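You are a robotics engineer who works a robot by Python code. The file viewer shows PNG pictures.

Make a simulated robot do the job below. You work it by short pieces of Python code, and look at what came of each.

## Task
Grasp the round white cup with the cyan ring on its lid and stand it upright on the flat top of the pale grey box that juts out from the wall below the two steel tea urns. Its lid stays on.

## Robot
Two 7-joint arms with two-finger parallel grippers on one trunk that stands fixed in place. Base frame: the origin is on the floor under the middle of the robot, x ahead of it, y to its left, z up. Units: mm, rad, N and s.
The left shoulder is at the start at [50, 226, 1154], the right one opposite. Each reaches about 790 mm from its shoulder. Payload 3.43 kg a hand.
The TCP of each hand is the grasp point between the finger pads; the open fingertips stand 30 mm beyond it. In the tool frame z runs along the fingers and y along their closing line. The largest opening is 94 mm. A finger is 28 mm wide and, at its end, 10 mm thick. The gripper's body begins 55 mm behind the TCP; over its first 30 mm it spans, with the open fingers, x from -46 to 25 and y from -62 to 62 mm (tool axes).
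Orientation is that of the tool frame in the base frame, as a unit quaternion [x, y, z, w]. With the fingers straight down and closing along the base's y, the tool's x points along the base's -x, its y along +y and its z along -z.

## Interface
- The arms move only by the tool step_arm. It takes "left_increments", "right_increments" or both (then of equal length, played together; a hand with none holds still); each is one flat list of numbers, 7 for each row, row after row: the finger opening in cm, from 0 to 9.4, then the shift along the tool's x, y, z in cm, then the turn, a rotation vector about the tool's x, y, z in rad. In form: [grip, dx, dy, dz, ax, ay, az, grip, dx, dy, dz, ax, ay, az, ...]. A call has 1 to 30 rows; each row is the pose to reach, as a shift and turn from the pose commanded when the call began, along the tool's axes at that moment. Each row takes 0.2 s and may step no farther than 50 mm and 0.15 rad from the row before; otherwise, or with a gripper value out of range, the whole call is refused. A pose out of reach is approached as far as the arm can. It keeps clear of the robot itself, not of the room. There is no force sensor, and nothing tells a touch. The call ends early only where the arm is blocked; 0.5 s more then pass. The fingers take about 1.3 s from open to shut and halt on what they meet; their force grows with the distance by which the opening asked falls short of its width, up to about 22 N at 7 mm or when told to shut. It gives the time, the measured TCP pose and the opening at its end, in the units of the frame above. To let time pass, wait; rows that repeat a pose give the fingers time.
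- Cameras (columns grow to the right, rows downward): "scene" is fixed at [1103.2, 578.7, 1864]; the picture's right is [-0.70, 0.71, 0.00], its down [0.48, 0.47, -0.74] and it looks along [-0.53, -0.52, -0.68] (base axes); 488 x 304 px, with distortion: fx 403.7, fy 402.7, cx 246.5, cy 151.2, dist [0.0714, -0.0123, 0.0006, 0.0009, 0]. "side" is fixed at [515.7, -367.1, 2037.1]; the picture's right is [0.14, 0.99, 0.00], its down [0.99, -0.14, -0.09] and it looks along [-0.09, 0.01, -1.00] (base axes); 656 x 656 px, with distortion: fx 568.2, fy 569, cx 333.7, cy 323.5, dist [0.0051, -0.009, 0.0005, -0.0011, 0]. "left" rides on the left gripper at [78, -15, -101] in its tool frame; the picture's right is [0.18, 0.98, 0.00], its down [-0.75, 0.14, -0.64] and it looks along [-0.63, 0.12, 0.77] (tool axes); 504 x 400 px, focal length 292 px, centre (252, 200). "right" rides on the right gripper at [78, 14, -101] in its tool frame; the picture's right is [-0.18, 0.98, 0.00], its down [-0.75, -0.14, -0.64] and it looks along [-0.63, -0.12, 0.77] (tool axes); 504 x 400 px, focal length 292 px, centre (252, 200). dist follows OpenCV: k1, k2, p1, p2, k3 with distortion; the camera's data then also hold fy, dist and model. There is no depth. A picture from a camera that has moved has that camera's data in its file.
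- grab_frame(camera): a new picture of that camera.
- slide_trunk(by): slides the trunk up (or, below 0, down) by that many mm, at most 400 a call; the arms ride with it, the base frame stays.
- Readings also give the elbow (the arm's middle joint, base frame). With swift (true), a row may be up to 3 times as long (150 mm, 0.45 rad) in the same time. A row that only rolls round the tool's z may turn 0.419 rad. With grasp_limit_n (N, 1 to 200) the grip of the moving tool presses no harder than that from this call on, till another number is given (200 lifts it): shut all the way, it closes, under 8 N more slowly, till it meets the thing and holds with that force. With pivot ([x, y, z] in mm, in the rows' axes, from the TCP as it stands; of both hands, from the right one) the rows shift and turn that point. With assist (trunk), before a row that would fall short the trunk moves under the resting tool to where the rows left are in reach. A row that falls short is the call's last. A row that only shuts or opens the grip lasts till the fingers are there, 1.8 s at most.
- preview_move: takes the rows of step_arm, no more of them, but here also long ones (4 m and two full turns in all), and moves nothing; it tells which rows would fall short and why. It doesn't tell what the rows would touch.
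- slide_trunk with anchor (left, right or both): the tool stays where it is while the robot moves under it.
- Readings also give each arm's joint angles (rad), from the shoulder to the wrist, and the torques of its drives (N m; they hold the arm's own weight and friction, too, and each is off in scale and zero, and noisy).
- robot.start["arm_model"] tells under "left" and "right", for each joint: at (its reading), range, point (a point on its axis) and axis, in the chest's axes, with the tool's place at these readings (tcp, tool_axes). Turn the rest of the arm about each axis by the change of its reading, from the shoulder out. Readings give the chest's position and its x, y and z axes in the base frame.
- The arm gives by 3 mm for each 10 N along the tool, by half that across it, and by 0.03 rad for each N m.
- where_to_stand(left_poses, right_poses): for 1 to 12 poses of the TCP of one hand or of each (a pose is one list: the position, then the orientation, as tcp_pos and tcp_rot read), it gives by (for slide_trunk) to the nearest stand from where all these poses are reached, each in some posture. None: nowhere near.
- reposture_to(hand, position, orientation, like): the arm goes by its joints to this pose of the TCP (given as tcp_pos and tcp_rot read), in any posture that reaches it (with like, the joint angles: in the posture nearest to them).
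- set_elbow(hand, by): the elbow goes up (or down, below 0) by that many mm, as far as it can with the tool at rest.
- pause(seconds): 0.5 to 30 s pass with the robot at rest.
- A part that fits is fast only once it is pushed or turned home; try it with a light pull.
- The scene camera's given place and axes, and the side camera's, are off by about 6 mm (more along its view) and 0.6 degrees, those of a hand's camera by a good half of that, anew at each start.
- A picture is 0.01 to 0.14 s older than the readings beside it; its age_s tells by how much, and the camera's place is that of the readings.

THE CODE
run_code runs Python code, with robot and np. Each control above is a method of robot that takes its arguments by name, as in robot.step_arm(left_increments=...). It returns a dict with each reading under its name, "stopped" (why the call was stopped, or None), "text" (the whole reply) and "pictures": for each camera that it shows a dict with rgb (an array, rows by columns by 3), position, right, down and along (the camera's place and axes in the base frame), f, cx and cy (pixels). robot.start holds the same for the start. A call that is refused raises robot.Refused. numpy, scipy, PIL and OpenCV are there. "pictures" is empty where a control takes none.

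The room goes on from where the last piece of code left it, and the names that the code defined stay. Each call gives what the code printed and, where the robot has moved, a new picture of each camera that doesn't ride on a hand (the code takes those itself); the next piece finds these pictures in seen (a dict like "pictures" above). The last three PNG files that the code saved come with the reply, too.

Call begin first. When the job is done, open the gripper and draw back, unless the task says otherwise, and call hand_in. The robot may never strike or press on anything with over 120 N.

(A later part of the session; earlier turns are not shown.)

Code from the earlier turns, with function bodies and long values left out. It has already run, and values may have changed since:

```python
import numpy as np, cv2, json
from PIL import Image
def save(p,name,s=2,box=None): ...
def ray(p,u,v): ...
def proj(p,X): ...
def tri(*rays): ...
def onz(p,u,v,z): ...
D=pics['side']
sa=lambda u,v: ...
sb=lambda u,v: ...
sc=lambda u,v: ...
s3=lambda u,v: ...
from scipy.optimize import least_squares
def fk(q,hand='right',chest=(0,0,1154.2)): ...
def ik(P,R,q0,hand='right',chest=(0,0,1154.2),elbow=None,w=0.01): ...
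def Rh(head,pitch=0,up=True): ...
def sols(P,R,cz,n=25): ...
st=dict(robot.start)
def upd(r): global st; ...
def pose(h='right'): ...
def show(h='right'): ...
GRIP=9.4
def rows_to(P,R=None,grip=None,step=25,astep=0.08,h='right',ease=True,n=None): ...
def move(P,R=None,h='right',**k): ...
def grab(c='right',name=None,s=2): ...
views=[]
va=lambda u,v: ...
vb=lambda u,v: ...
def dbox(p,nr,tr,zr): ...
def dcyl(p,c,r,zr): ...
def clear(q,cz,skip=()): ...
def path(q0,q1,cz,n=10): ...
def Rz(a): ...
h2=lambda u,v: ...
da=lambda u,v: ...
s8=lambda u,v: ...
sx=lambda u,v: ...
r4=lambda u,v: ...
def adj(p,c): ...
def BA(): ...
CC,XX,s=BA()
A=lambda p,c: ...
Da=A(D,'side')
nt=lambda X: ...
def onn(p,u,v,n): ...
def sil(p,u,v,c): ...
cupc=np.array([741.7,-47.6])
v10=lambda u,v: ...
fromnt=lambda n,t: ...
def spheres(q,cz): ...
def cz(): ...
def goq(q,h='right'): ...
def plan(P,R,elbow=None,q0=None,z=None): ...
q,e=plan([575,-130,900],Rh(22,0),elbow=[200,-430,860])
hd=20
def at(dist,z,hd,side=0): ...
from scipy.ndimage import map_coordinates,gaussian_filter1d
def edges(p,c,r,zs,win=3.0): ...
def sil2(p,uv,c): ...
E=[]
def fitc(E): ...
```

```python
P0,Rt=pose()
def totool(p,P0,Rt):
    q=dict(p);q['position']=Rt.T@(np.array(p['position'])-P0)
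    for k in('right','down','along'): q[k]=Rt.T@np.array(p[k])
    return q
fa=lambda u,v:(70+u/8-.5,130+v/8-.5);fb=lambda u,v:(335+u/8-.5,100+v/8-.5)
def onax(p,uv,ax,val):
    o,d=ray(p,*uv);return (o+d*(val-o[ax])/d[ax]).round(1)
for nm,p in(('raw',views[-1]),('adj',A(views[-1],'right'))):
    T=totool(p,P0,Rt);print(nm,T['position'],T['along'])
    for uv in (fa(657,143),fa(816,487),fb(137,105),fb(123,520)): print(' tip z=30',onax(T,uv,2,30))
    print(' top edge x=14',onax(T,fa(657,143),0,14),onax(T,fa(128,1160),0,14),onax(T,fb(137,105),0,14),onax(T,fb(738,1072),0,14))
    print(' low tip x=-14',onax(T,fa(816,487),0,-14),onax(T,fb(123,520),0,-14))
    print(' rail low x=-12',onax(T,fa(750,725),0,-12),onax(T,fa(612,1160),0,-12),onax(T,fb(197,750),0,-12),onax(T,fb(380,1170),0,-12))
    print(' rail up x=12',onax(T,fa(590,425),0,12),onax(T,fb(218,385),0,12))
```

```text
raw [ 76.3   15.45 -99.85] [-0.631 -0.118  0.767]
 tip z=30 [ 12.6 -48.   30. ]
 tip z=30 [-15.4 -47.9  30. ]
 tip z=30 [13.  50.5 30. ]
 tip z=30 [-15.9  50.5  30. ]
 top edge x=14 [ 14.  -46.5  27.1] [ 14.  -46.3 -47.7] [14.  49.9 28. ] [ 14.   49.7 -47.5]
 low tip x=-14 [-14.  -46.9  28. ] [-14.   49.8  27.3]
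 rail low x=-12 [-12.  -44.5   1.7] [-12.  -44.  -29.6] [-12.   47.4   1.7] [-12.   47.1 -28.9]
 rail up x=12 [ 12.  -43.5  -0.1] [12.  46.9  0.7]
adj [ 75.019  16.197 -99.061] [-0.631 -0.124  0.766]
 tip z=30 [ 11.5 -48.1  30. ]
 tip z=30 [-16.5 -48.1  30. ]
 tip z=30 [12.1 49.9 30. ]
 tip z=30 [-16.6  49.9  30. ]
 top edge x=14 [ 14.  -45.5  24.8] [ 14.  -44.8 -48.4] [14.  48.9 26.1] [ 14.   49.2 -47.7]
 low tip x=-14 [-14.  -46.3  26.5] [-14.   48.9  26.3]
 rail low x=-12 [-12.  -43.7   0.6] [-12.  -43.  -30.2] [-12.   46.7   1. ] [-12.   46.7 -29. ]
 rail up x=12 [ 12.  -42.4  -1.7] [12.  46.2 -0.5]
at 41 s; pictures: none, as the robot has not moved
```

```python
def hold(g,n=1,**k):
    r=upd(robot.step_arm(right_increments=[g,0,0,0,0,0,0]*n,**k));show();return r
VV=[]
def snap(name=None):
    p=grab('right',name);p=dict(p);p['tcp']=pose();p['gap']=st['right_finger_gap'];VV.append(p);return p
snap()
hold(4.0);g4=snap()
hold(0.0);g0=snap()
hold(9.4);
save(np.hstack([g4['rgb'][100:290,150:370],g0['rgb'][100:290,150:370]]),'a.png',4)
for d,z,h,s in((140,860,20,60),(140,860,20,-60),(200,860,20,0),(140,860,-15,0),(140,860,50,0),(130,835,20,0)):
    move(at(d,z,h,s),Rh(h));snap()
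    print(sorted([(v[0],k,v[1]) for k,v in clear(np.array(st['right_joint angles']),cz()).items()])[:3])
save(np.vstack([np.hstack([v['rgb'] for v in VV[3:6]]),np.hstack([v['rgb'] for v in VV[6:9]])]),'b.png',1)
```

```text
t 41.8 tcp [618.9 -92.9 836. ] head 19.8 pitch 0.1 roll 0.1 gap 39.6 elbow [255.6, -380.9, 882.1] q [0.904, 0.604, -1.314, 1.59, -0.728, -0.616, -1.346] chest [0.1, -0.5, 1041.7] stopped None
t 42.8 tcp [618.9 -92.9 836. ] head 19.8 pitch 0.1 roll 0.1 gap 0.0 elbow [255.6, -380.9, 882.1] q [0.904, 0.604, -1.314, 1.59, -0.728, -0.616, -1.346] chest [0.1, -0.5, 1041.7] stopped None
t 44.4 tcp [618.9 -92.9 836. ] head 19.9 pitch 0.1 roll 0.1 gap 93.8 elbow [255.6, -380.9, 882.1] q [0.904, 0.604, -1.314, 1.59, -0.728, -0.616, -1.346] chest [0.1, -0.5, 1041.7] stopped None
t 45.7 tcp [590.5 -39.1 858.8] head 19.7 pitch 0.1 roll 0.1 gap 93.8 elbow [274.0, -362.0, 887.6] q [0.956, 0.531, -1.374, 1.712, -0.586, -0.798, -1.497] chest [0.8, 0.6, 1040.4] stopped None
[(59, 'cup', 'hand'), (100, 'stand', 'hand'), (114, 'box', 'elbow')]
t 47.7 tcp [ 631.5 -151.   859.6] head 20.4 pitch -0.1 roll -0.4 gap 93.8 elbow [242.4, -418.6, 903.5] q [0.929, 0.749, -1.26, 1.618, -0.702, -0.487, -1.299] chest [0.8, 0.5, 1040.4] stopped None
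[(59, 'cup', 'hand'), (103, 'box', 'elbow'), (110, 'stand', 'hand')]
t 49.4 tcp [ 551.8 -115.7  859.9] head 19.7 pitch -0.2 roll 0.0 gap 93.8 elbow [222.1, -432.8, 901.7] q [0.878, 0.806, -1.342, 1.93, -0.653, -0.759, -1.419] chest [0.8, 0.6, 1040.2] stopped None
[(101, 'box', 'elbow'), (117, 'stand', 'hand'), (127, 'cup', 'hand')]
t 52.0 tcp [608.8  -9.9 858.7] head -14.9 pitch 0.1 roll 0.1 gap 93.8 elbow [293.6, -226.3, 864.3] q [0.923, 0.066, -1.297, 1.346, -0.67, -1.435, -1.611] chest [0.8, 0.7, 1040.2] stopped None
[(68, 'cup', 'hand'), (82, 'stand', 'hand'), (219, 'box', 'elbow')]
t 56.6 tcp [ 649.3 -156.5  861.6] head 50.1 pitch 0.0 roll -0.1 gap 93.8 elbow [243.3, -368.7, 848.2] q [0.724, 0.52, -0.579, 1.204, -0.963, 0.609, -1.401] chest [0.8, 0.5, 1039.9] stopped None
[(71, 'cup', 'hand'), (102, 'box', 'elbow'), (113, 'stand', 'hand')]
t 59.0 tcp [621.6 -91.3 834.3] head 19.9 pitch -0.1 roll 0.2 gap 93.8 elbow [261.7, -381.4, 891.1] q [0.941, 0.607, -1.361, 1.587, -0.731, -0.634, -1.309] chest [0.8, 0.5, 1039.9] stopped None
[(58, 'cup', 'hand'), (83, 'stand', 'hand'), (104, 'box', 'elbow')]
at 59 s; pictures: scene, side, a.png, b.png
```

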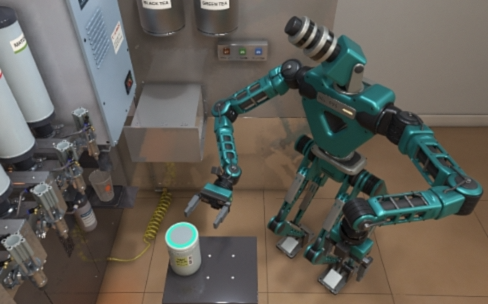

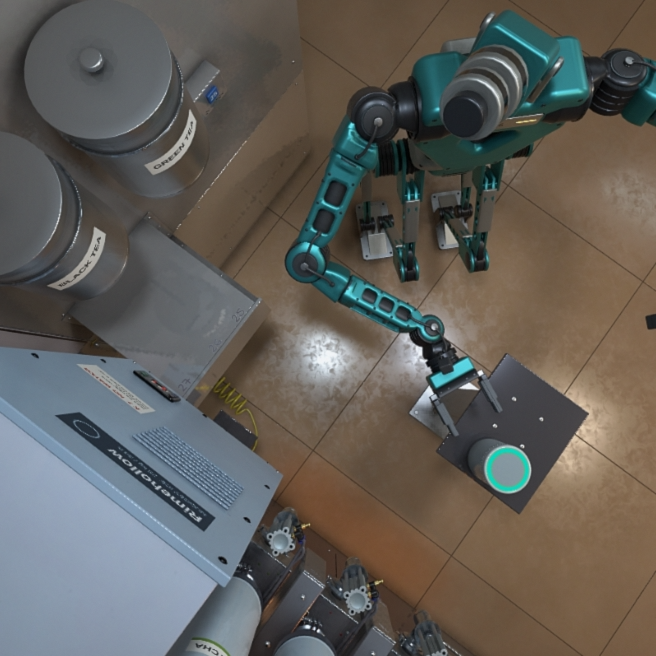

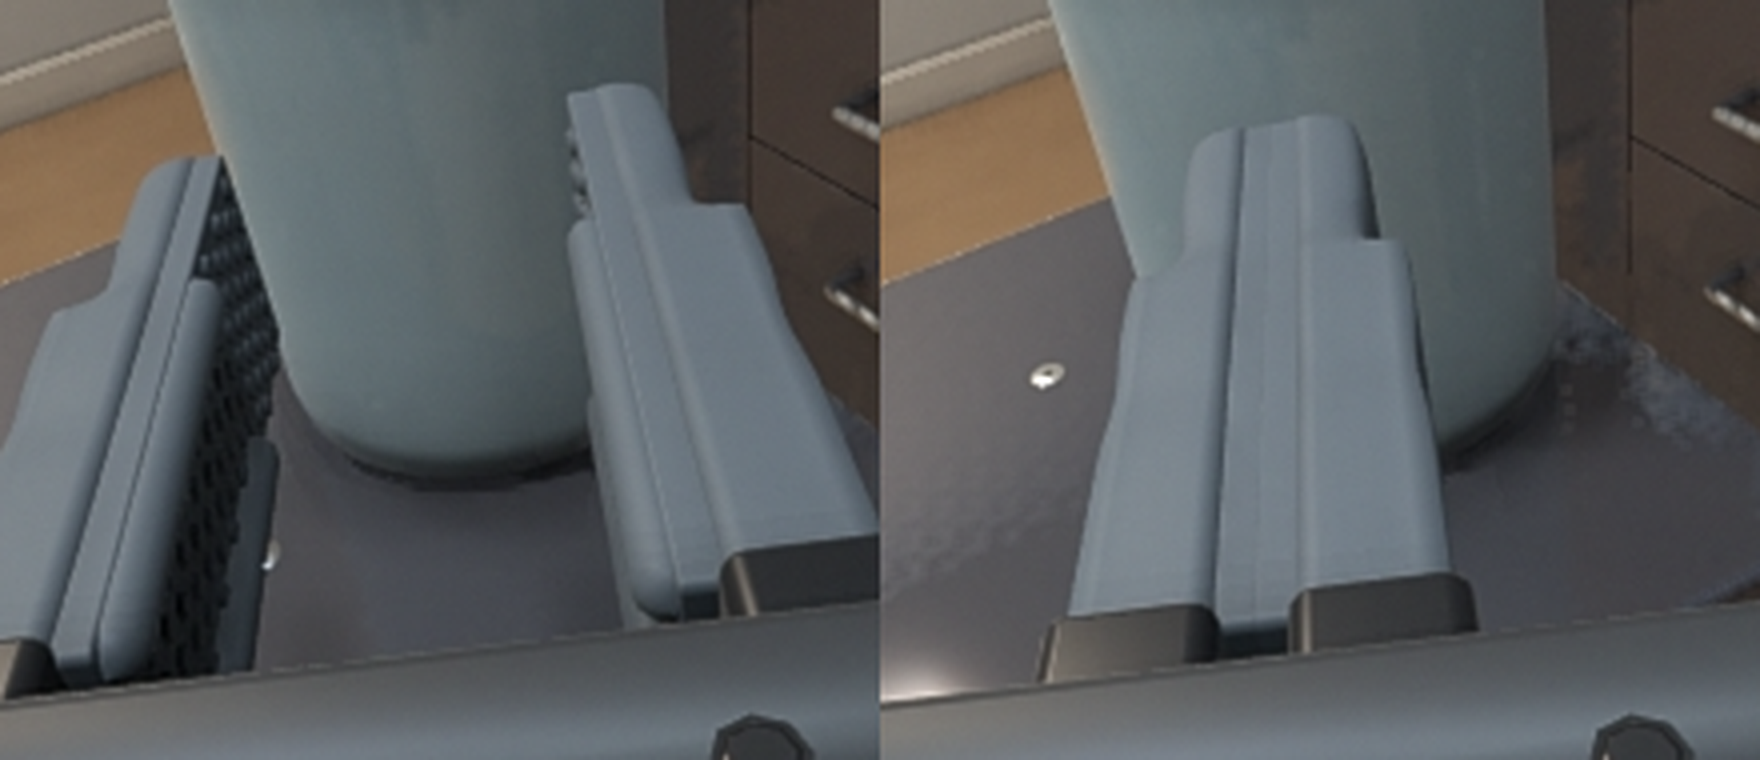

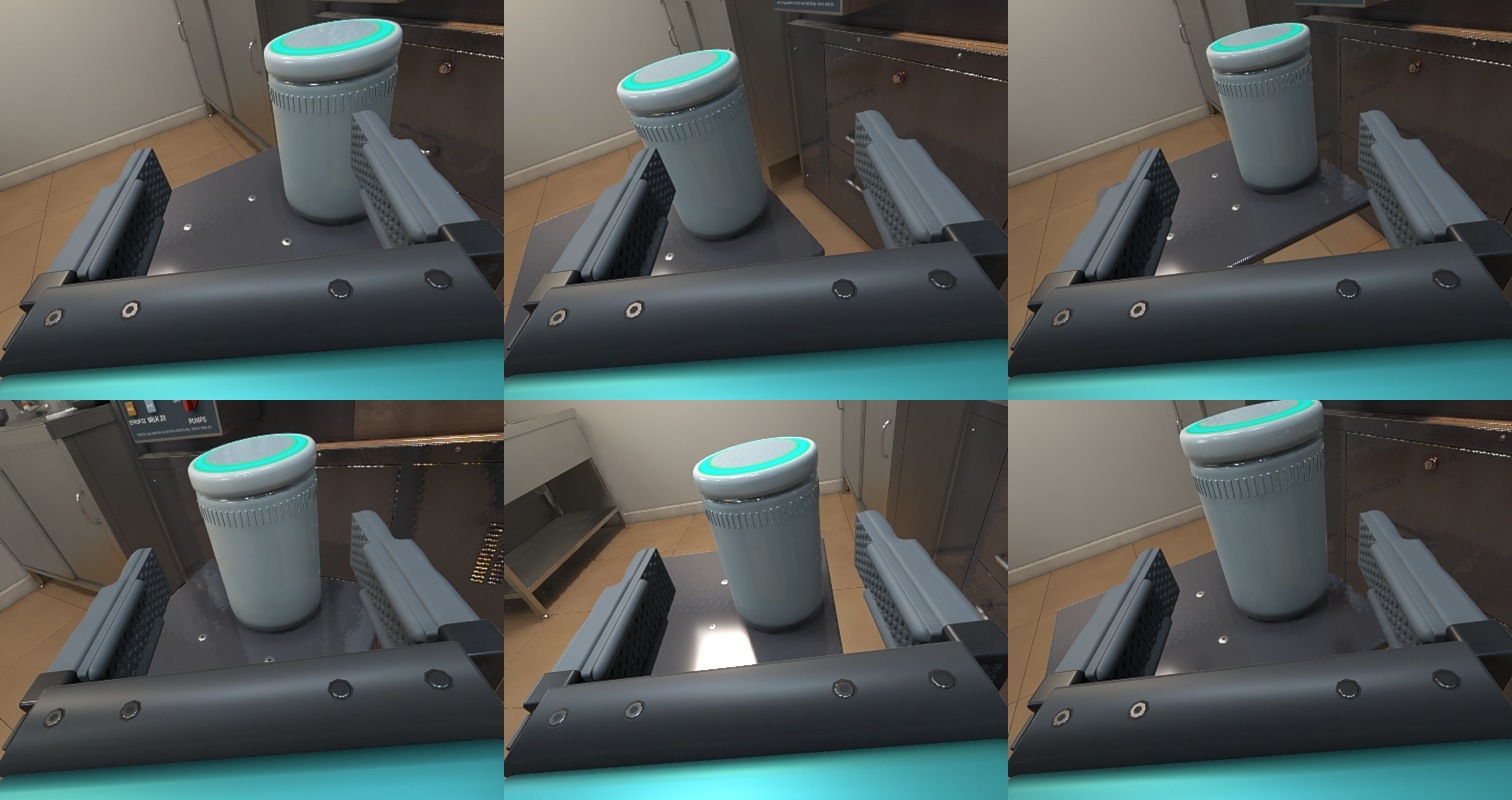

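```python
for nm,p in (('raw',g4),('adj',A(g4,'right'))):
    T=totool(p,*g4['tcp'])
    print(nm,T['position'],[onax(T,uv,0,14) for uv in((150+221/4-.5,100+157/4-.5),(150+568/4-.5,100+95/4-.5),(150+(1272-880)/4-.5,100+123/4-.5),fa(657,143),fb(137,105))])
c0=np.array([739,-49.])
EE=[]
for p,zs in [(views[1],np.arange(750,835,6)),(views[3],np.arange(750,835,6)),(views[4],np.arange(750,835,6)),(VV[0],np.arange(750,835,6))]+[(v,np.arange(750,835,6)) for v in VV[3:9]]:
    ed=edges(A(p,'right'),c0,47,zs,win=4.5)
    d=np.array([sil2(A(p,'right'),uv,c0) for sg,z,uv,g in ed]);sgs=np.array([e[0] for e in ed])
    keep=[]
    for sg in(1,-1):
        m=np.median(d[(sgs==sg)&(np.array([e[1] for e in ed])>790)]);keep+=[e for e,x in zip(ed,d) if e[0]==sg and abs(x-m)<.35]
        print(round(m,2),sum(1 for e in keep if e[0]==sg),end=' | ')
    print()
    EE.append((p,keep))
def fitcup(EE,prior):
    def f(x):
        r=[];H=x[9:].reshape(-1,2)
        for (p,ed),h in zip(EE,H):
            q=adj(p,x[3:9]+np.array([h[0],0,0,0,h[1],0]))
            r+=[(abs(sil2(q,uv,x[:2]))-x[2])/0.4 for sg,z,uv,g in ed]
        return np.concatenate([r,(x[3:9]-prior)/np.array([2.2,2.2,3,.004,.004,.004]),(H/[.5,.001]).ravel()])
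    s=least_squares(f,np.concatenate([c0,[47],prior,np.zeros(2*len(EE))]),x_scale='jac')
    cov=np.linalg.inv(s.jac.T@s.jac)
    return s.x,np.sqrt(np.diag(cov))[:3],np.std(s.fun)
for pr in (CC['right'],np.zeros(6)): print(fitcup(EE,pr))
```

```text
raw [  76.119   15.247 -100.06 ] [array([ 14. , -19.4,  26.8]), array([14. , 22.4, 27.5]), array([14. ,  1.5, 28. ]), array([ 14. , -46.7,  27.3]), array([14. , 49.9, 27.8])]
adj [ 74.839  15.993 -99.271] [array([ 14. , -18.9,  24.6]), array([14. , 22. , 25.4]), array([14. ,  1.6, 25.9]), array([ 14. , -45.7,  25. ]), array([14. , 48.8, 25.9])]
47.03 15 | -46.22 11 | 
46.66 15 | -47.22 12 | 
46.3 15 | -47.84 14 | 
46.19 15 | -47.7 14 | 
45.85 15 | -47.76 6 | 
45.21 0 | -47.56 8 | 
46.73 15 | -47.27 15 | 
48.62 15 | -45.21 15 | 
45.76 15 | -47.92 6 | 
45.62 15 | -48.48 14 | 
(array([740.928, -48.238,  46.938,  -0.198,  -0.625,   2.958,  -0.001,  -0.005,  -0.002,  -0.092,  -0.   ,   0.123,   0.   ,  -0.168,  -0.   ,  -0.141,  -0.   ,
        -0.383,  -0.   ,  -0.036,  -0.   ,   0.095,   0.   ,   0.848,   0.001,   0.373,   0.   ,  -0.681,  -0.001]), array([0.653, 0.365, 0.186]), np.float64(0.33733584410198747))
(array([740.827, -48.182,  46.983,  -0.995,  -0.773,   2.485,  -0.001,  -0.003,  -0.   ,  -0.117,  -0.   ,   0.064,   0.   ,  -0.169,  -0.   ,  -0.095,  -0.   ,
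        -0.411,  -0.   ,   0.013,  -0.   ,   0.006,   0.   ,   0.915,   0.001,   0.374,   0.   ,  -0.632,  -0.001]), array([0.653, 0.365, 0.186]), np.float64(0.33813499919708856))
at 59 s; pictures: none, as the robot has not moved
```

```python
cupc=np.array([740.9,-48.2]);RC=46.95
CC['right']=np.array([-0.2,-0.6,2.9,-0.001,-0.005,-0.002])
CT=totool(A(g4,'right'),*g4['tcp'])
def camtool(p):
    q=dict(CT);q['rgb']=p['rgb'];return q
tipL=onax(CT,fa(657,143),0,14);tipR=onax(CT,fb(137,105),0,14);print('tips',tipL,tipR,onax(CT,fa(816,487),0,-14),onax(CT,fb(123,520),0,-14))
YM=(tipL[1]+tipR[1])/2
Mv=np.array([[0,0,1],[0,-1,0],[1,0,0.]])  # tool -> (forward,left,up)
def camlevel(p):
    q=camtool(p)
    for k in('position','right','down','along'): q[k]=Mv@q[k]
    return q
def cup_in_tool(p,guess,zs=np.arange(-60,20,4),draw=None):
    q=camlevel(p);c=np.array(guess,float)
    for win in(6,3):
        ed=edges(q,c,RC,zs,win=win);d=np.array([sil2(q,uv,c) for sg,z,uv,g in ed]);keep=[]
        for sg in(1,-1):
            ds=np.array([x for e,x in zip(ed,d) if e[0]==sg])
            m=ds[np.argmax([(abs(ds-x)<.2).sum() for x in ds])]
            keep+=[e for e,x in zip(ed,d) if e[0]==sg and abs(x-m)<.3]
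        c=least_squares(lambda x:[abs(sil2(q,e[2],x))-RC for e in keep],c).x
    if draw:
        im=cv2.resize(p['rgb'],None,fx=2,fy=2,interpolation=cv2.INTER_CUBIC)
        for e in keep: cv2.circle(im,tuple(int(round(2*a+.5)) for a in e[2]),1,(255,0,0),-1)
        Image.fromarray(im).save(draw)
    print('cup axis: %.2f beyond TCP, %.2f left of the fingers midline; inliers'%(c[0],c[1]+YM),[sum(1 for e in keep if e[0]==sg) for sg in(1,-1)])
    return c
def guess():
    p,R=pose();return (Mv@R.T@(np.array([*cupc,p[2]])-p))[:2]
move(at(100,814,20),Rh(20));c=cup_in_tool(snap(),guess());print(guess())
move(at(55,814,20),Rh(20),step=10);c=cup_in_tool(snap(),guess(),draw='a.png');print(guess())
```

```text
tips [ 14.  -46.6  27. ] [14.  47.9 27.7] [-14.  -47.5  28.7] [-14.   47.9  28. ]
t 60.0 tcp [645.5 -82.8 814.1] head 19.9 pitch 0.1 roll -0.2 gap 93.8 elbow [271.3, -357.1, 878.1] q [0.925, 0.513, -1.337, 1.414, -0.834, -0.562, -1.218] chest [0.8, 0.5, 1039.9] stopped None
cup axis: 102.03 beyond TCP, 0.10 left of the fingers midline; inliers [20, 20]
[101.48    0.139]
t 61.8 tcp [690.8 -66.4 813.8] head 20.1 pitch -0.1 roll 0.3 gap 93.8 elbow [288.7, -319.6, 880.6] q [0.969, 0.37, -1.3, 1.159, -0.939, -0.454, -1.122] chest [0.8, 0.6, 1039.9] stopped None
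cup axis: 54.73 beyond TCP, 1.11 left of the fingers midline; inliers [11, 14]
[53.303 -0.148]
at 62 s; pictures: scene, side, a.png
```

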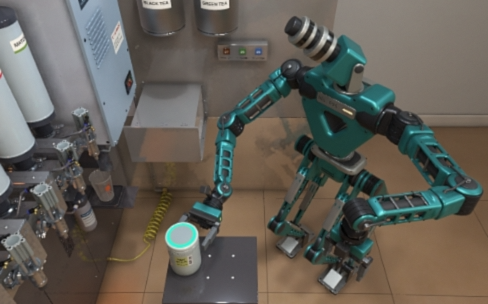

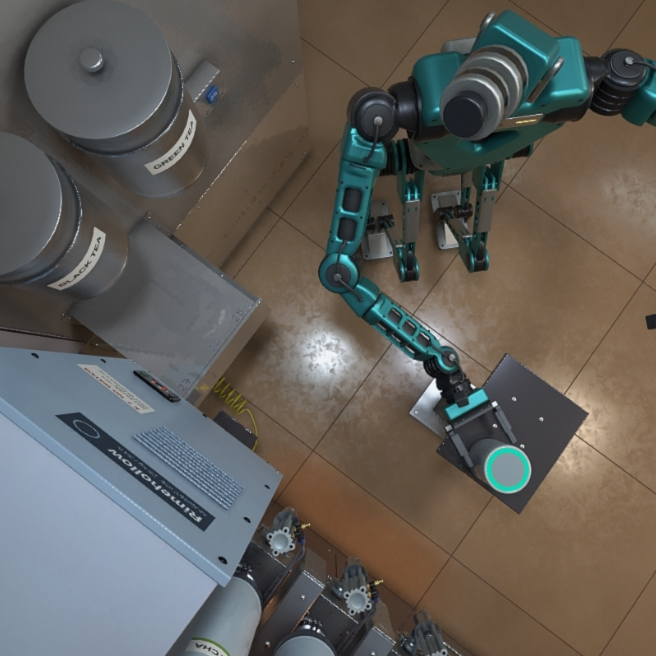

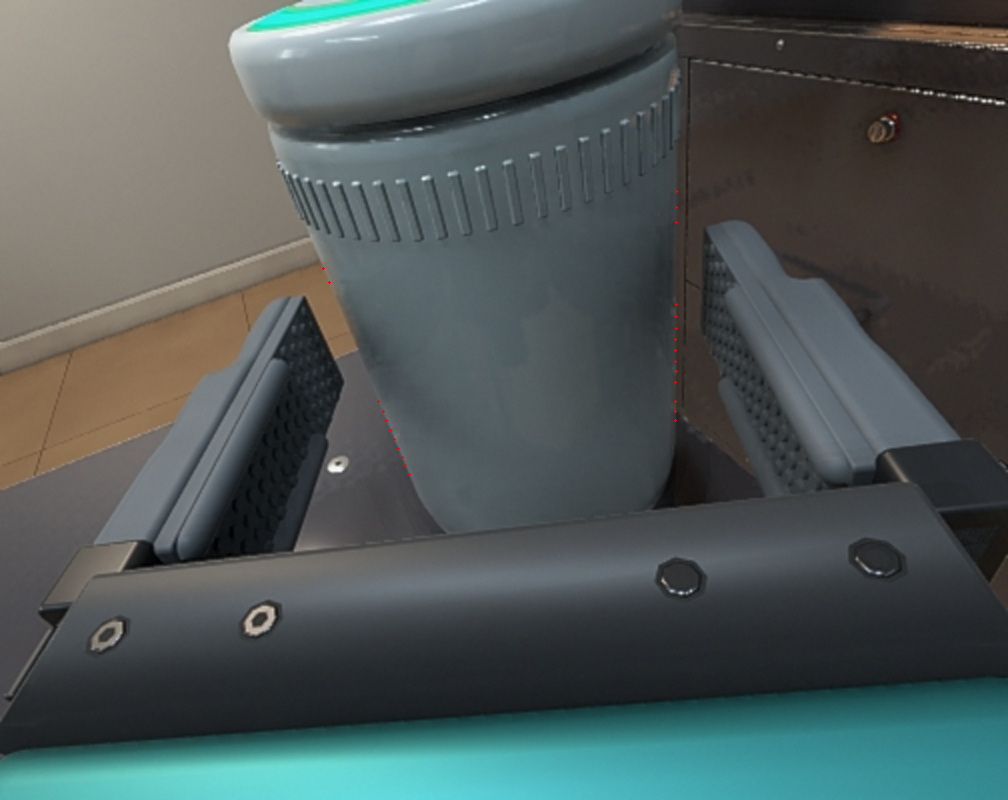

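```python
def ring(p,near=None,rad=45):
    im=p['rgb'].astype(float)
    w=np.clip((im[...,1]-im[...,0]-45)/80,0,1)*(im[...,1]>150)*(im[...,1]>im[...,2])
    if near is not None:
        yy,xx=np.mgrid[:w.shape[0],:w.shape[1]];w=w*((xx-near[0])**2+(yy-near[1])**2<rad**2)
    yy,xx=np.nonzero(w);ww=w[yy,xx]
    return np.array([(xx*ww).sum(),(yy*ww).sum()])/ww.sum()
ring0=ring(D,(507,469),26);print(ring0)
def lidmove():
    p=grab('side');u=ring(p,ring0,28);d=onz(Da,*u,882)-onz(Da,*ring0,882);print('lid moved',d[:2].round(2))
def nudge(dx=0,dy=0,dz=0,rv=(0,0,0),n=3,g=None,**k):
    rows=[]
    for i in range(1,n+1): s=i/n;rows+=[GRIP if g is None else g,dx*s/10,dy*s/10,dz*s/10]+[a*s for a in rv]
    r=upd(robot.step_arm(right_increments=[float(x) for x in rows],**k));show();return r
nudge(dy=-1.0,dz=10,n=4);c=cup_in_tool(snap(),c+[-10,-1],draw='a.png');lidmove()
```

```text
[506.925 469.037]
t 62.9 tcp [700.  -62.3 814.3] head 20.2 pitch -0.1 roll 0.3 gap 93.8 elbow [295.5, -305.2, 882.8] q [0.979, 0.333, -1.292, 1.096, -0.974, -0.431, -1.091] chest [0.8, 0.5, 1039.9] stopped None
cup axis: 45.55 beyond TCP, -0.07 left of the fingers midline; inliers [11, 17]
lid moved [0.02 0.01]
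at 63 s; pictures: scene, side, a.png
```

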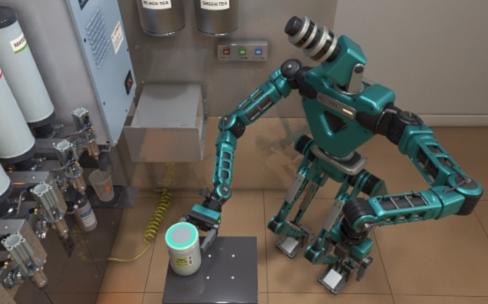

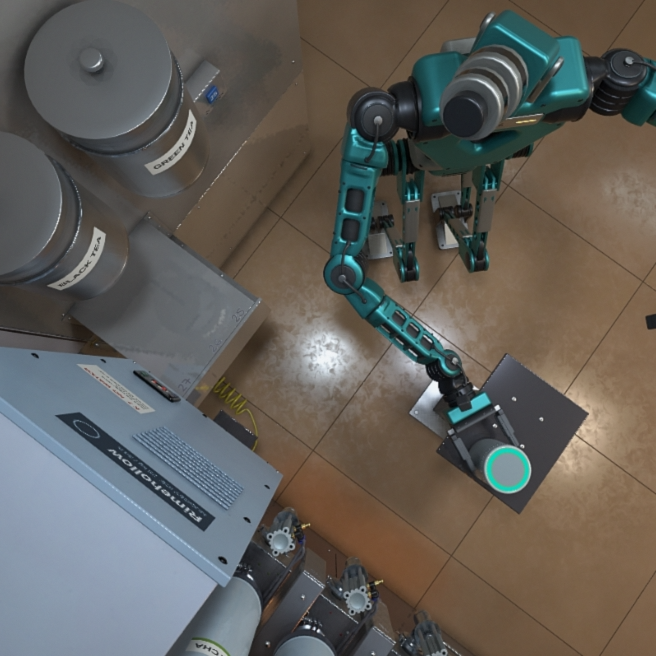

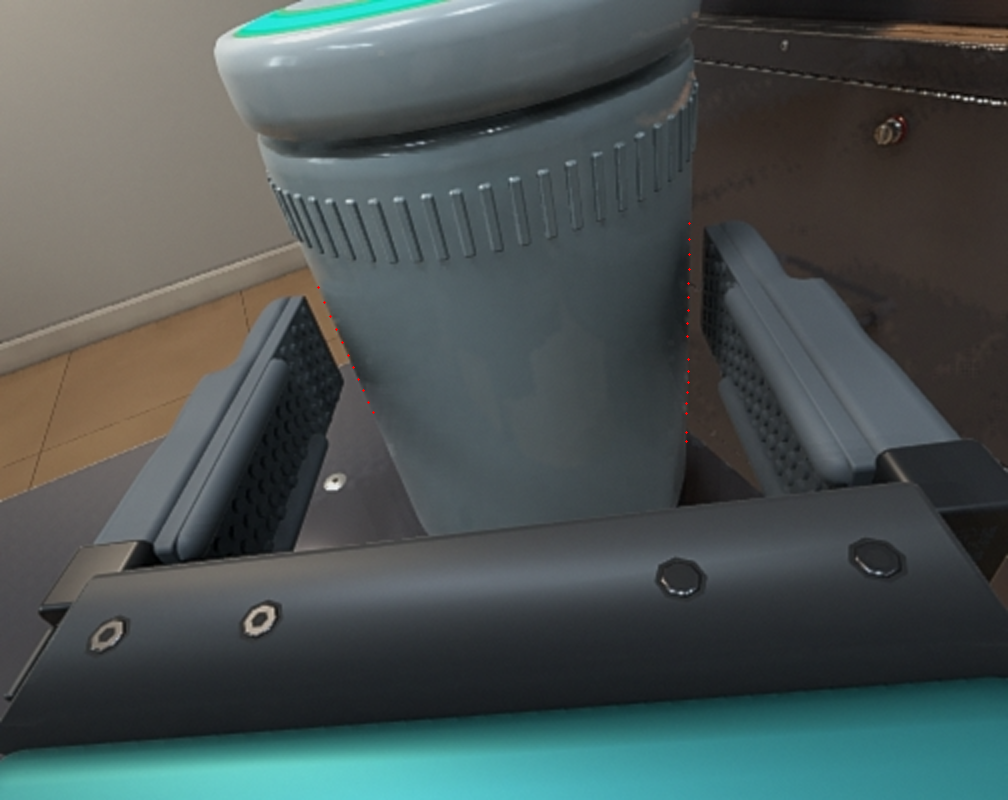

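```python
def lidmove():
    p=grab('side');u=ring(p,ring0,28);d=onz(Da,*u,882)-onz(Da,*ring0,882);print('lid moved',d[:2].round(2));return d[:2]
for i in range(5):
    lat=c[1]+YM
    nudge(dy=-lat*0.7,dz=3,n=2);c=cup_in_tool(snap(),c+[-3,-lat*.7],draw='a.png');d=lidmove()
    if np.linalg.norm(d)>0.5: break
```

```text
t 63.7 tcp [700.8 -62.9 814.6] head 20.0 pitch -0.1 roll 0.3 gap 93.8 elbow [294.4, -303.7, 880.8] q [0.981, 0.325, -1.29, 1.082, -0.981, -0.426, -1.086] chest [0.8, 0.5, 1039.9] stopped None
cup axis: 39.99 beyond TCP, -1.97 left of the fingers midline; inliers [10, 6]
lid moved [0.01 0.02]
t 64.4 tcp [704.6 -62.3 814.7] head 20.0 pitch -0.0 roll 0.3 gap 93.8 elbow [297.3, -301.1, 878.8] q [0.984, 0.318, -1.285, 1.063, -0.998, -0.417, -1.068] chest [0.8, 0.5, 1039.9] stopped None
cup axis: 40.15 beyond TCP, 1.36 left of the fingers midline; inliers [17, 18]
lid moved [ 0.04 -0.02]
t 65.0 tcp [707.8 -59.  813.3] head 20.1 pitch -0.1 roll 0.3 gap 93.8 elbow [301.0, -296.9, 881.3] q [0.988, 0.302, -1.281, 1.037, -1.016, -0.407, -1.052] chest [0.8, 0.5, 1039.9] stopped None
cup axis: 36.09 beyond TCP, 0.51 left of the fingers midline; inliers [17, 14]
lid moved [ 0.03 -0.01]
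t 65.6 tcp [709.7 -57.6 814.9] head 20.1 pitch -0.1 roll 0.4 gap 93.8 elbow [298.8, -293.8, 883.9] q [0.993, 0.295, -1.279, 1.026, -1.019, -0.401, -1.047] chest [0.8, 0.6, 1039.9] stopped None
cup axis: 34.36 beyond TCP, 0.24 left of the fingers midline; inliers [12, 8]
lid moved [ 0.02 -0.  ]
t 66.3 tcp [713.3 -56.8 814.7] head 20.0 pitch -0.1 roll 0.3 gap 93.8 elbow [303.0, -291.0, 880.8] q [0.997, 0.279, -1.276, 0.997, -1.044, -0.393, -1.026] chest [0.8, 0.5, 1039.9] stopped None
cup axis: 30.09 beyond TCP, 0.11 left of the fingers midline; inliers [17, 11]
lid moved [ 0.02 -0.  ]
at 66 s; pictures: scene, side, a.png
```

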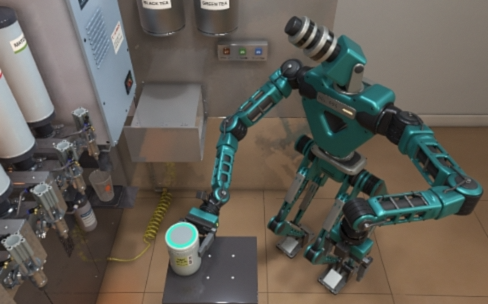

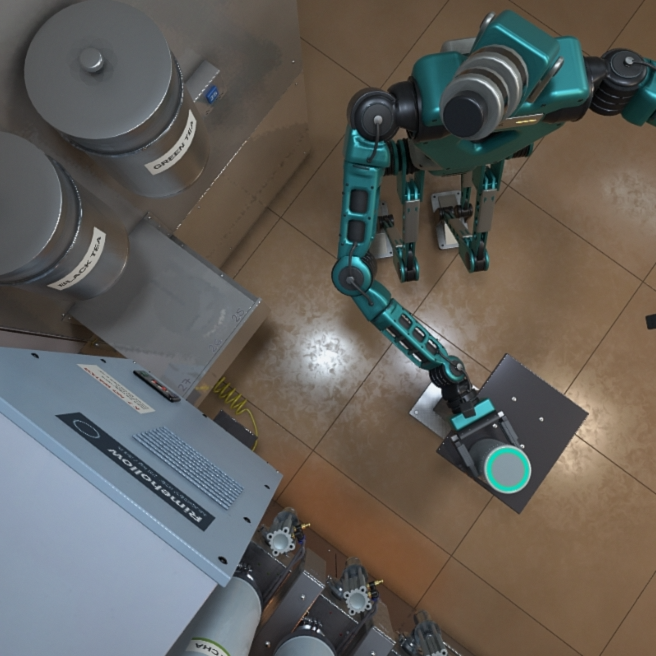

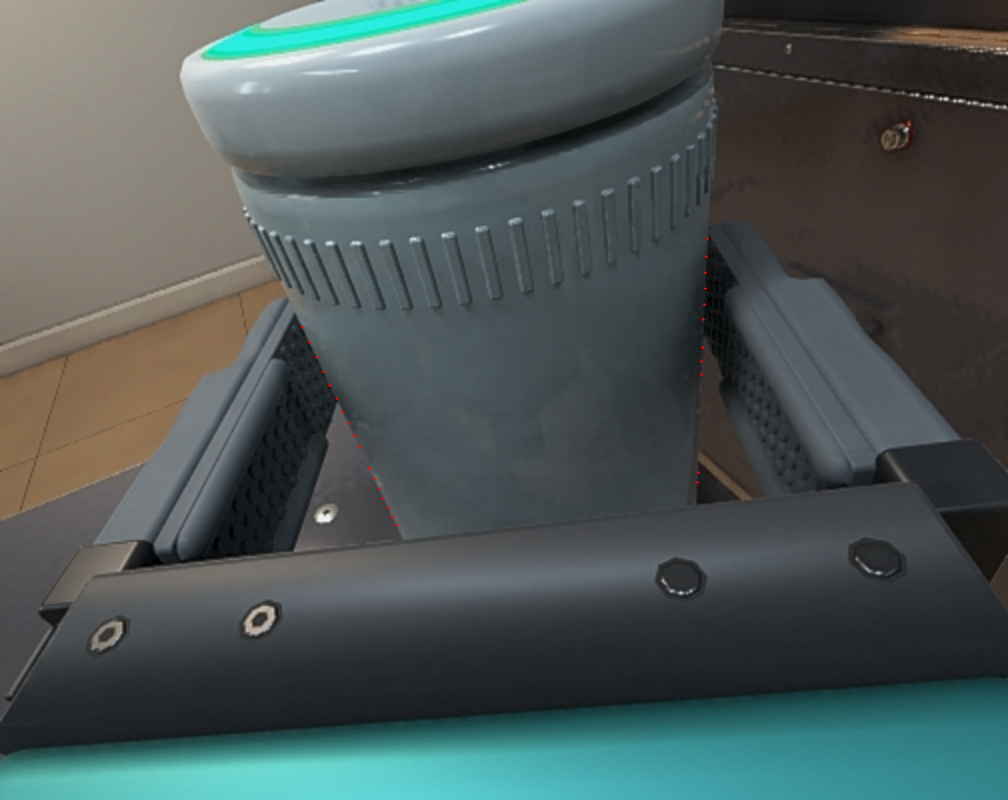

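```python
for i in range(4):
    lat=float(np.clip(c[1]+YM,-.5,.5))
    nudge(dy=-lat*0.5,dz=3,n=2);c=cup_in_tool(snap(),c+[-3,-lat*.5],draw='a.png');d=lidmove()
    if np.linalg.norm(d)>0.8: break
```

```text
t 66.9 tcp [715.1 -56.4 813.9] head 20.0 pitch -0.1 roll 0.3 gap 93.8 elbow [302.1, -287.1, 880.5] q [0.998, 0.267, -1.272, 0.977, -1.059, -0.389, -1.012] chest [0.8, 0.6, 1039.9] stopped None
cup axis: 27.88 beyond TCP, -0.89 left of the fingers midline; inliers [14, 10]
lid moved [ 0.03 -0.02]
t 67.6 tcp [718.7 -55.5 813.6] head 20.0 pitch -0.0 roll 0.3 gap 93.8 elbow [307.5, -282.5, 883.6] q [1.002, 0.257, -1.269, 0.953, -1.086, -0.379, -0.986] chest [0.8, 0.5, 1039.9] stopped None
cup axis: 24.91 beyond TCP, 0.25 left of the fingers midline; inliers [17, 11]
lid moved [ 0.04 -0.03]
t 68.5 tcp [721.7 -52.8 813.6] head 20.1 pitch -0.1 roll 0.3 gap 93.8 elbow [305.7, -282.4, 884.2] q [1.007, 0.241, -1.265, 0.927, -1.11, -0.37, -0.963] chest [0.8, 0.5, 1039.9] stopped None
cup axis: 20.67 beyond TCP, -0.44 left of the fingers midline; inliers [18, 14]
lid moved [0.03 0.01]
t 69.1 tcp [723.8 -52.8 813.6] head 20.0 pitch -0.1 roll 0.3 gap 93.8 elbow [307.9, -276.7, 884.2] q [1.011, 0.23, -1.264, 0.908, -1.129, -0.365, -0.944] chest [0.8, 0.6, 1039.9] stopped None
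cup axis: 18.52 beyond TCP, -0.46 left of the fingers midline; inliers [14, 9]
lid moved [ 0.02 -0.  ]
at 69 s; pictures: scene, side, a.png
```

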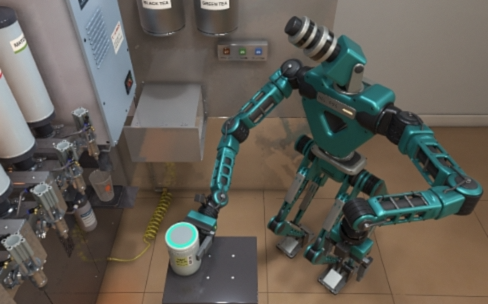

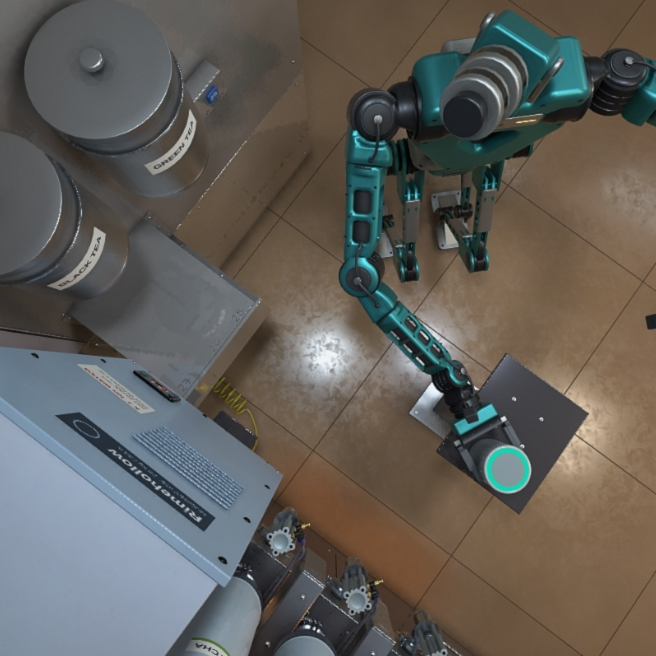

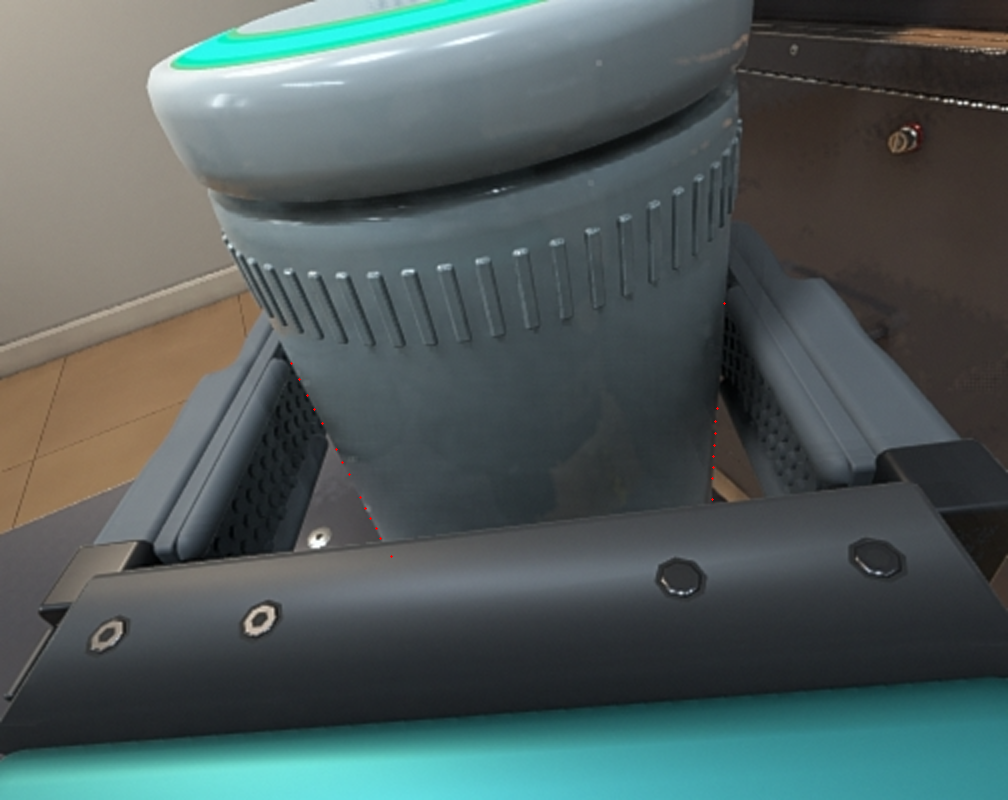

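```python
tq0=np.array(st['right_joint torques'])
GRIP=0.0
hold(0.0,3,grasp_limit_n=20);lidmove()
pg=snap();Pg,Rg=pose();tq1=np.array(st['right_joint torques'])
nudge(dx=12,n=5);pl=snap('a.png');tq2=np.array(st['right_joint torques'])
print(tq0,tq1,tq2)
def slip(a,b,box=(130,100,350,190)):
    x0,y0,x1,y1=box
    A_=cv2.cvtColor(a['rgb'],cv2.COLOR_RGB2GRAY).astype(np.float32)[y0:y1,x0:x1];B_=cv2.cvtColor(b['rgb'],cv2.COLOR_RGB2GRAY).astype(np.float32)[y0:y1,x0:x1]
    cc,Wm=cv2.findTransformECC(A_,B_,np.eye(2,3,dtype=np.float32),cv2.MOTION_TRANSLATION,(3,100,1e-6),None,3)
    print('cup shift in hand picture, px',Wm[:,2],round(cc,3))
slip(pg,pl)
save(grab('scene'),'b.png',8,(145,180,275,304))
```

```text
t 70.3 tcp [723.9 -53.3 813.9] head 20.0 pitch -0.0 roll 0.3 gap 90.0 elbow [307.4, -276.6, 884.5] q [1.011, 0.232, -1.264, 0.908, -1.127, -0.365, -0.946] chest [0.8, 0.5, 1039.9] stopped None
lid moved [-0.14  0.45]
t 71.8 tcp [725.  -53.5 826.3] head 20.1 pitch 0.0 roll 0.2 gap 90.0 elbow [308.8, -283.2, 889.8] q [1.03, 0.251, -1.269, 0.949, -1.023, -0.365, -1.038] chest [1.1, 0.5, 1039.9] stopped None
[19.54  0.08  6.81  3.28 -0.33 -0.82 -0.11] [19.33 -0.46  6.41  3.13 -0.43 -0.8  -0.08] [22.19 -0.48  8.07  3.93 -0.87 -1.08 -0.05]
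cup shift in hand picture, px [-0.022 -0.079] 0.988
at 72 s; pictures: scene, side, a.png, b.png
```

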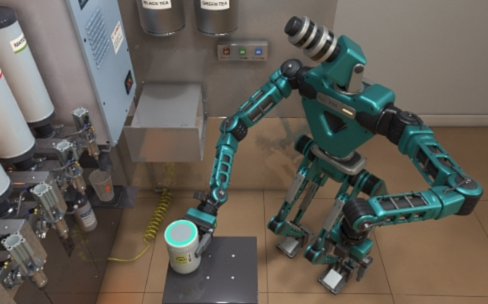

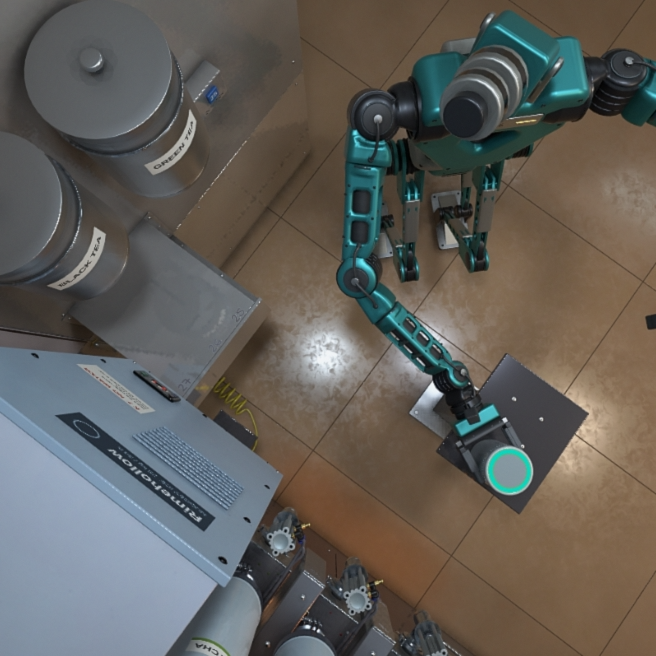

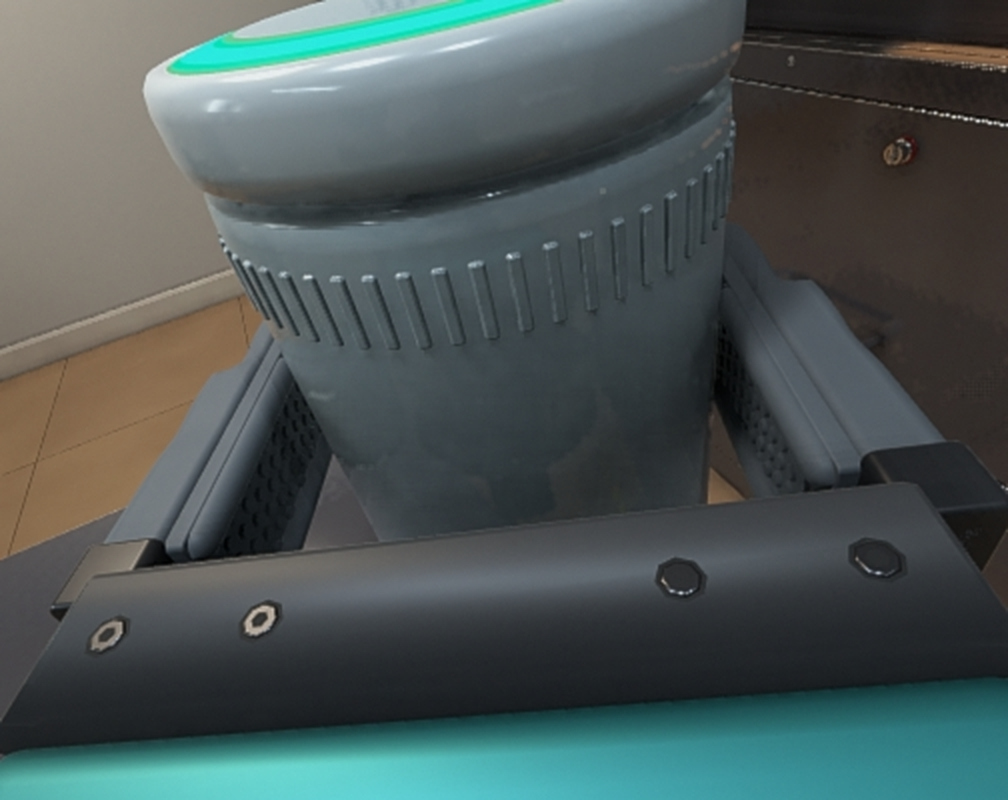

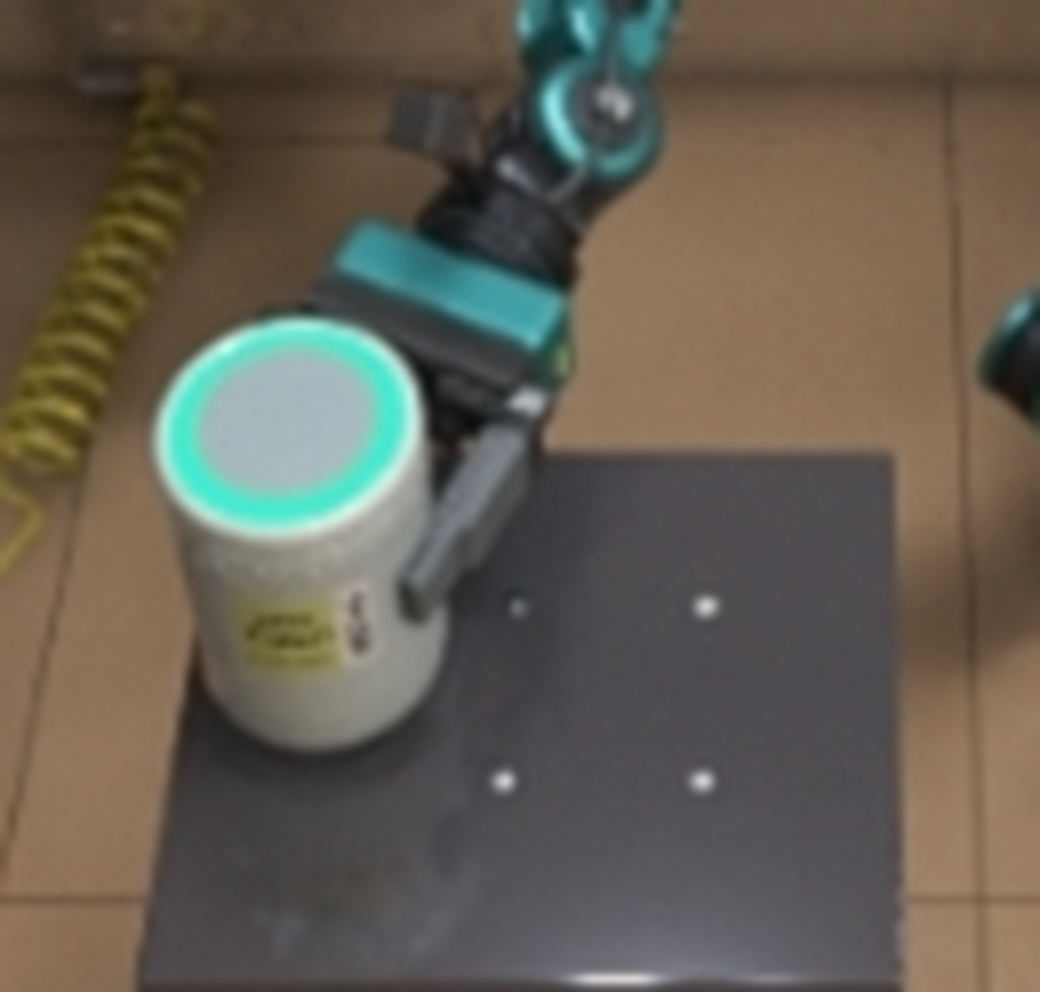

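```python
OFF=18.0;HG=Pg[2]-731.5
move([700,-62,900],Rh(20),step=15);slip(pg,snap())
tgt=fromnt(-235,700);print(tgt,HG)
def tcp_for(cxy,hd,z): return np.array([cxy[0]-OFF*np.cos(np.radians(hd)),cxy[1]-OFF*np.sin(np.radians(hd)),z])
def rep(q,z):
    return sorted([(v[0],k,v[1]) for k,v in clear(q,z,skip=('cup',)).items()])[:3]
for z in (1040,1130,1200):
  for hd in (-60,-80):
    print(z,hd)
    for el in ([150,-250,z-290],[50,-320,z-290],[20,-400,z-240],[0,-470,z-150]):
        q,e=ik(tcp_for(tgt,hd,857),Rh(hd),np.array([0,.3,.6,2,-.6,-.8,-2.2]),chest=np.array([0,0,z]),elbow=np.array(el),w=0.05)
        print('  ',q,round(e,1),fk(q,chest=np.array([0,0,z]))[2][3].round(),rep(q,z))
```

```text
t 73.9 tcp [700.2 -62.2 898.8] head 20.0 pitch -0.1 roll -0.3 gap 93.2 elbow [311.4, -334.4, 930.5] q [1.168, 0.426, -1.384, 1.292, -0.522, -0.51, -1.379] chest [1.1, 0.5, 1039.9] stopped None
cup shift in hand picture, px [91.275 52.338] 0.045
[ 326.277 -662.394] 82.39999999999998
1040 -60
   [ 0.034  0.056  0.975  1.99  -0.154 -0.489 -3.002] 0.3 [  71. -259.  738.] [(35, 'box', 'hand'), (89, 'cab', 'hand'), (153, 'wall', 'hand')]
   [-0.127  0.178  0.857  1.99  -0.377 -0.544 -2.598] 0.1 [  25. -294.  744.] [(35, 'box', 'hand'), (89, 'cab', 'hand'), (152, 'wall', 'hand')]
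   [-0.405  0.455  0.68   1.989 -0.607 -0.737 -2.012] 0.2 [ -41. -370.  788.] [(35, 'box', 'hand'), (89, 'cab', 'hand'), (103, 'wall', 'elbow')]
   [-0.789  0.885  0.56   1.989 -0.626 -1.058 -1.451] 0.2 [ -69. -468.  898.] [(-23, 'panel', 'elbow'), (15, 'wall', 'elbow'), (35, 'box', 'hand')]
1040 -80
   [ 0.244 -0.031  0.901  1.898 -1.022 -0.597 -2.446] 0.1 [ 135. -232.  748.] [(35, 'box', 'hand'), (73, 'cab', 'hand'), (161, 'wall', 'hand')]
   [-0.051  0.281  0.613  1.898 -0.961 -0.969 -2.106] 0.0 [  52. -321.  751.] [(35, 'box', 'hand'), (73, 'cab', 'hand'), (161, 'wall', 'hand')]
   [-0.241  0.583  0.431  1.898 -0.825 -1.25  -1.856] 0.0 [   8. -400.  794.] [(35, 'box', 'hand'), (73, 'cab', 'hand'), (117, 'wall', 'elbow')]
   [-0.438  0.981  0.252  1.898 -0.584 -1.533 -1.522] 0.0 [  -2. -481.  882.] [(17, 'panel', 'elbow'), (35, 'box', 'hand'), (53, 'wall', 'elbow')]
1130 -60
   [ 0.029 -0.034  1.016  1.757 -0.185 -0.174 -3.002] 0.3 [  69. -232.  826.] [(35, 'box', 'hand'), (89, 'cab', 'hand'), (153, 'wall', 'hand')]
   [-0.187  0.138  0.789  1.757 -0.913 -0.341 -2.02 ] 0.1 [   8. -281.  834.] [(35, 'box', 'hand'), (89, 'cab', 'hand'), (152, 'wall', 'hand')]
   [-0.468  0.503  0.481  1.757 -0.996 -0.734 -1.493] 0.2 [ -52. -380.  888.] [(35, 'box', 'hand'), (57, 'panel', 'elbow'), (88, 'wall', 'elbow')]
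   [-0.694  0.988  0.187  1.757 -0.806 -1.153 -1.091] 0.1 [ -40. -481.  991.] [(-19, 'panel', 'elbow'), (26, 'wall', 'elbow'), (35, 'box', 'hand')]
1130 -80
   [ 0.214 -0.092  0.973  1.668 -1.486 -0.428 -1.914] 0.1 [ 126. -214.  835.] [(35, 'box', 'hand'), (73, 'cab', 'hand'), (161, 'wall', 'hand')]
   [-0.11   0.253  0.546  1.668 -1.193 -0.902 -1.736] 0.0 [  35. -312.  838.] [(35, 'box', 'hand'), (73, 'cab', 'hand'), (161, 'wall', 'hand')]
   [-0.269  0.597  0.256  1.668 -0.951 -1.242 -1.527] 0.0 [   3. -401.  885.] [(35, 'box', 'hand'), (72, 'panel', 'elbow'), (73, 'cab', 'hand')]
   [-0.317  0.993 -0.089  1.669 -0.638 -1.536 -1.236] 0.1 [  17. -479.  965.] [(22, 'panel', 'elbow'), (35, 'box', 'hand'), (67, 'wall', 'elbow')]
1200 -60
   [ 0.033 -0.032  1.029  1.516 -2.862 -0.069 -0.324] 0.3 [  71. -233.  896.] [(35, 'box', 'hand'), (89, 'cab', 'hand'), (153, 'wall', 'hand')]
   [-0.195  0.159  0.717  1.515 -1.601 -0.341 -1.276] 0.1 [   7. -287.  905.] [(35, 'box', 'hand'), (89, 'cab', 'hand'), (152, 'wall', 'hand')]
   [-0.433  0.574  0.277  1.515 -1.212 -0.82  -1.133] 0.2 [ -38. -395.  963.] [(35, 'box', 'hand'), (46, 'panel', 'elbow'), (87, 'wall', 'elbow')]
   [-0.46   1.012 -0.192  1.516 -0.878 -1.214 -0.867] 0.0 [  -5. -481. 1044.] [(17, 'panel', 'elbow'), (21, 'green', 'elbow'), (35, 'box', 'hand')]
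1200 -80
   [ 0.226 -0.087  1.034  1.424 -2.043 -0.413 -1.318] 0.1 [ 128. -216.  906.] [(35, 'box', 'hand'), (73, 'cab', 'hand'), (161, 'wall', 'hand')]
   [-0.102  0.267  0.473  1.424 -1.374 -0.905 -1.428] 0.0 [  38. -314.  909.] [(35, 'box', 'hand'), (73, 'cab', 'hand'), (156, 'panel', 'elbow')]
   [-0.212  0.619  0.077  1.424 -1.014 -1.257 -1.271] 0.0 [  18. -403.  955.] [(35, 'box', 'hand'), (73, 'cab', 'hand'), (76, 'panel', 'elbow')]
   [-0.137  0.958 -0.392  1.425 -0.653 -1.52  -1.03 ] 0.2 [  44. -470. 1018.] [(34, 'green', 'elbow'), (35, 'box', 'hand'), (49, 'panel', 'elbow')]
at 74 s; pictures: scene, side
```

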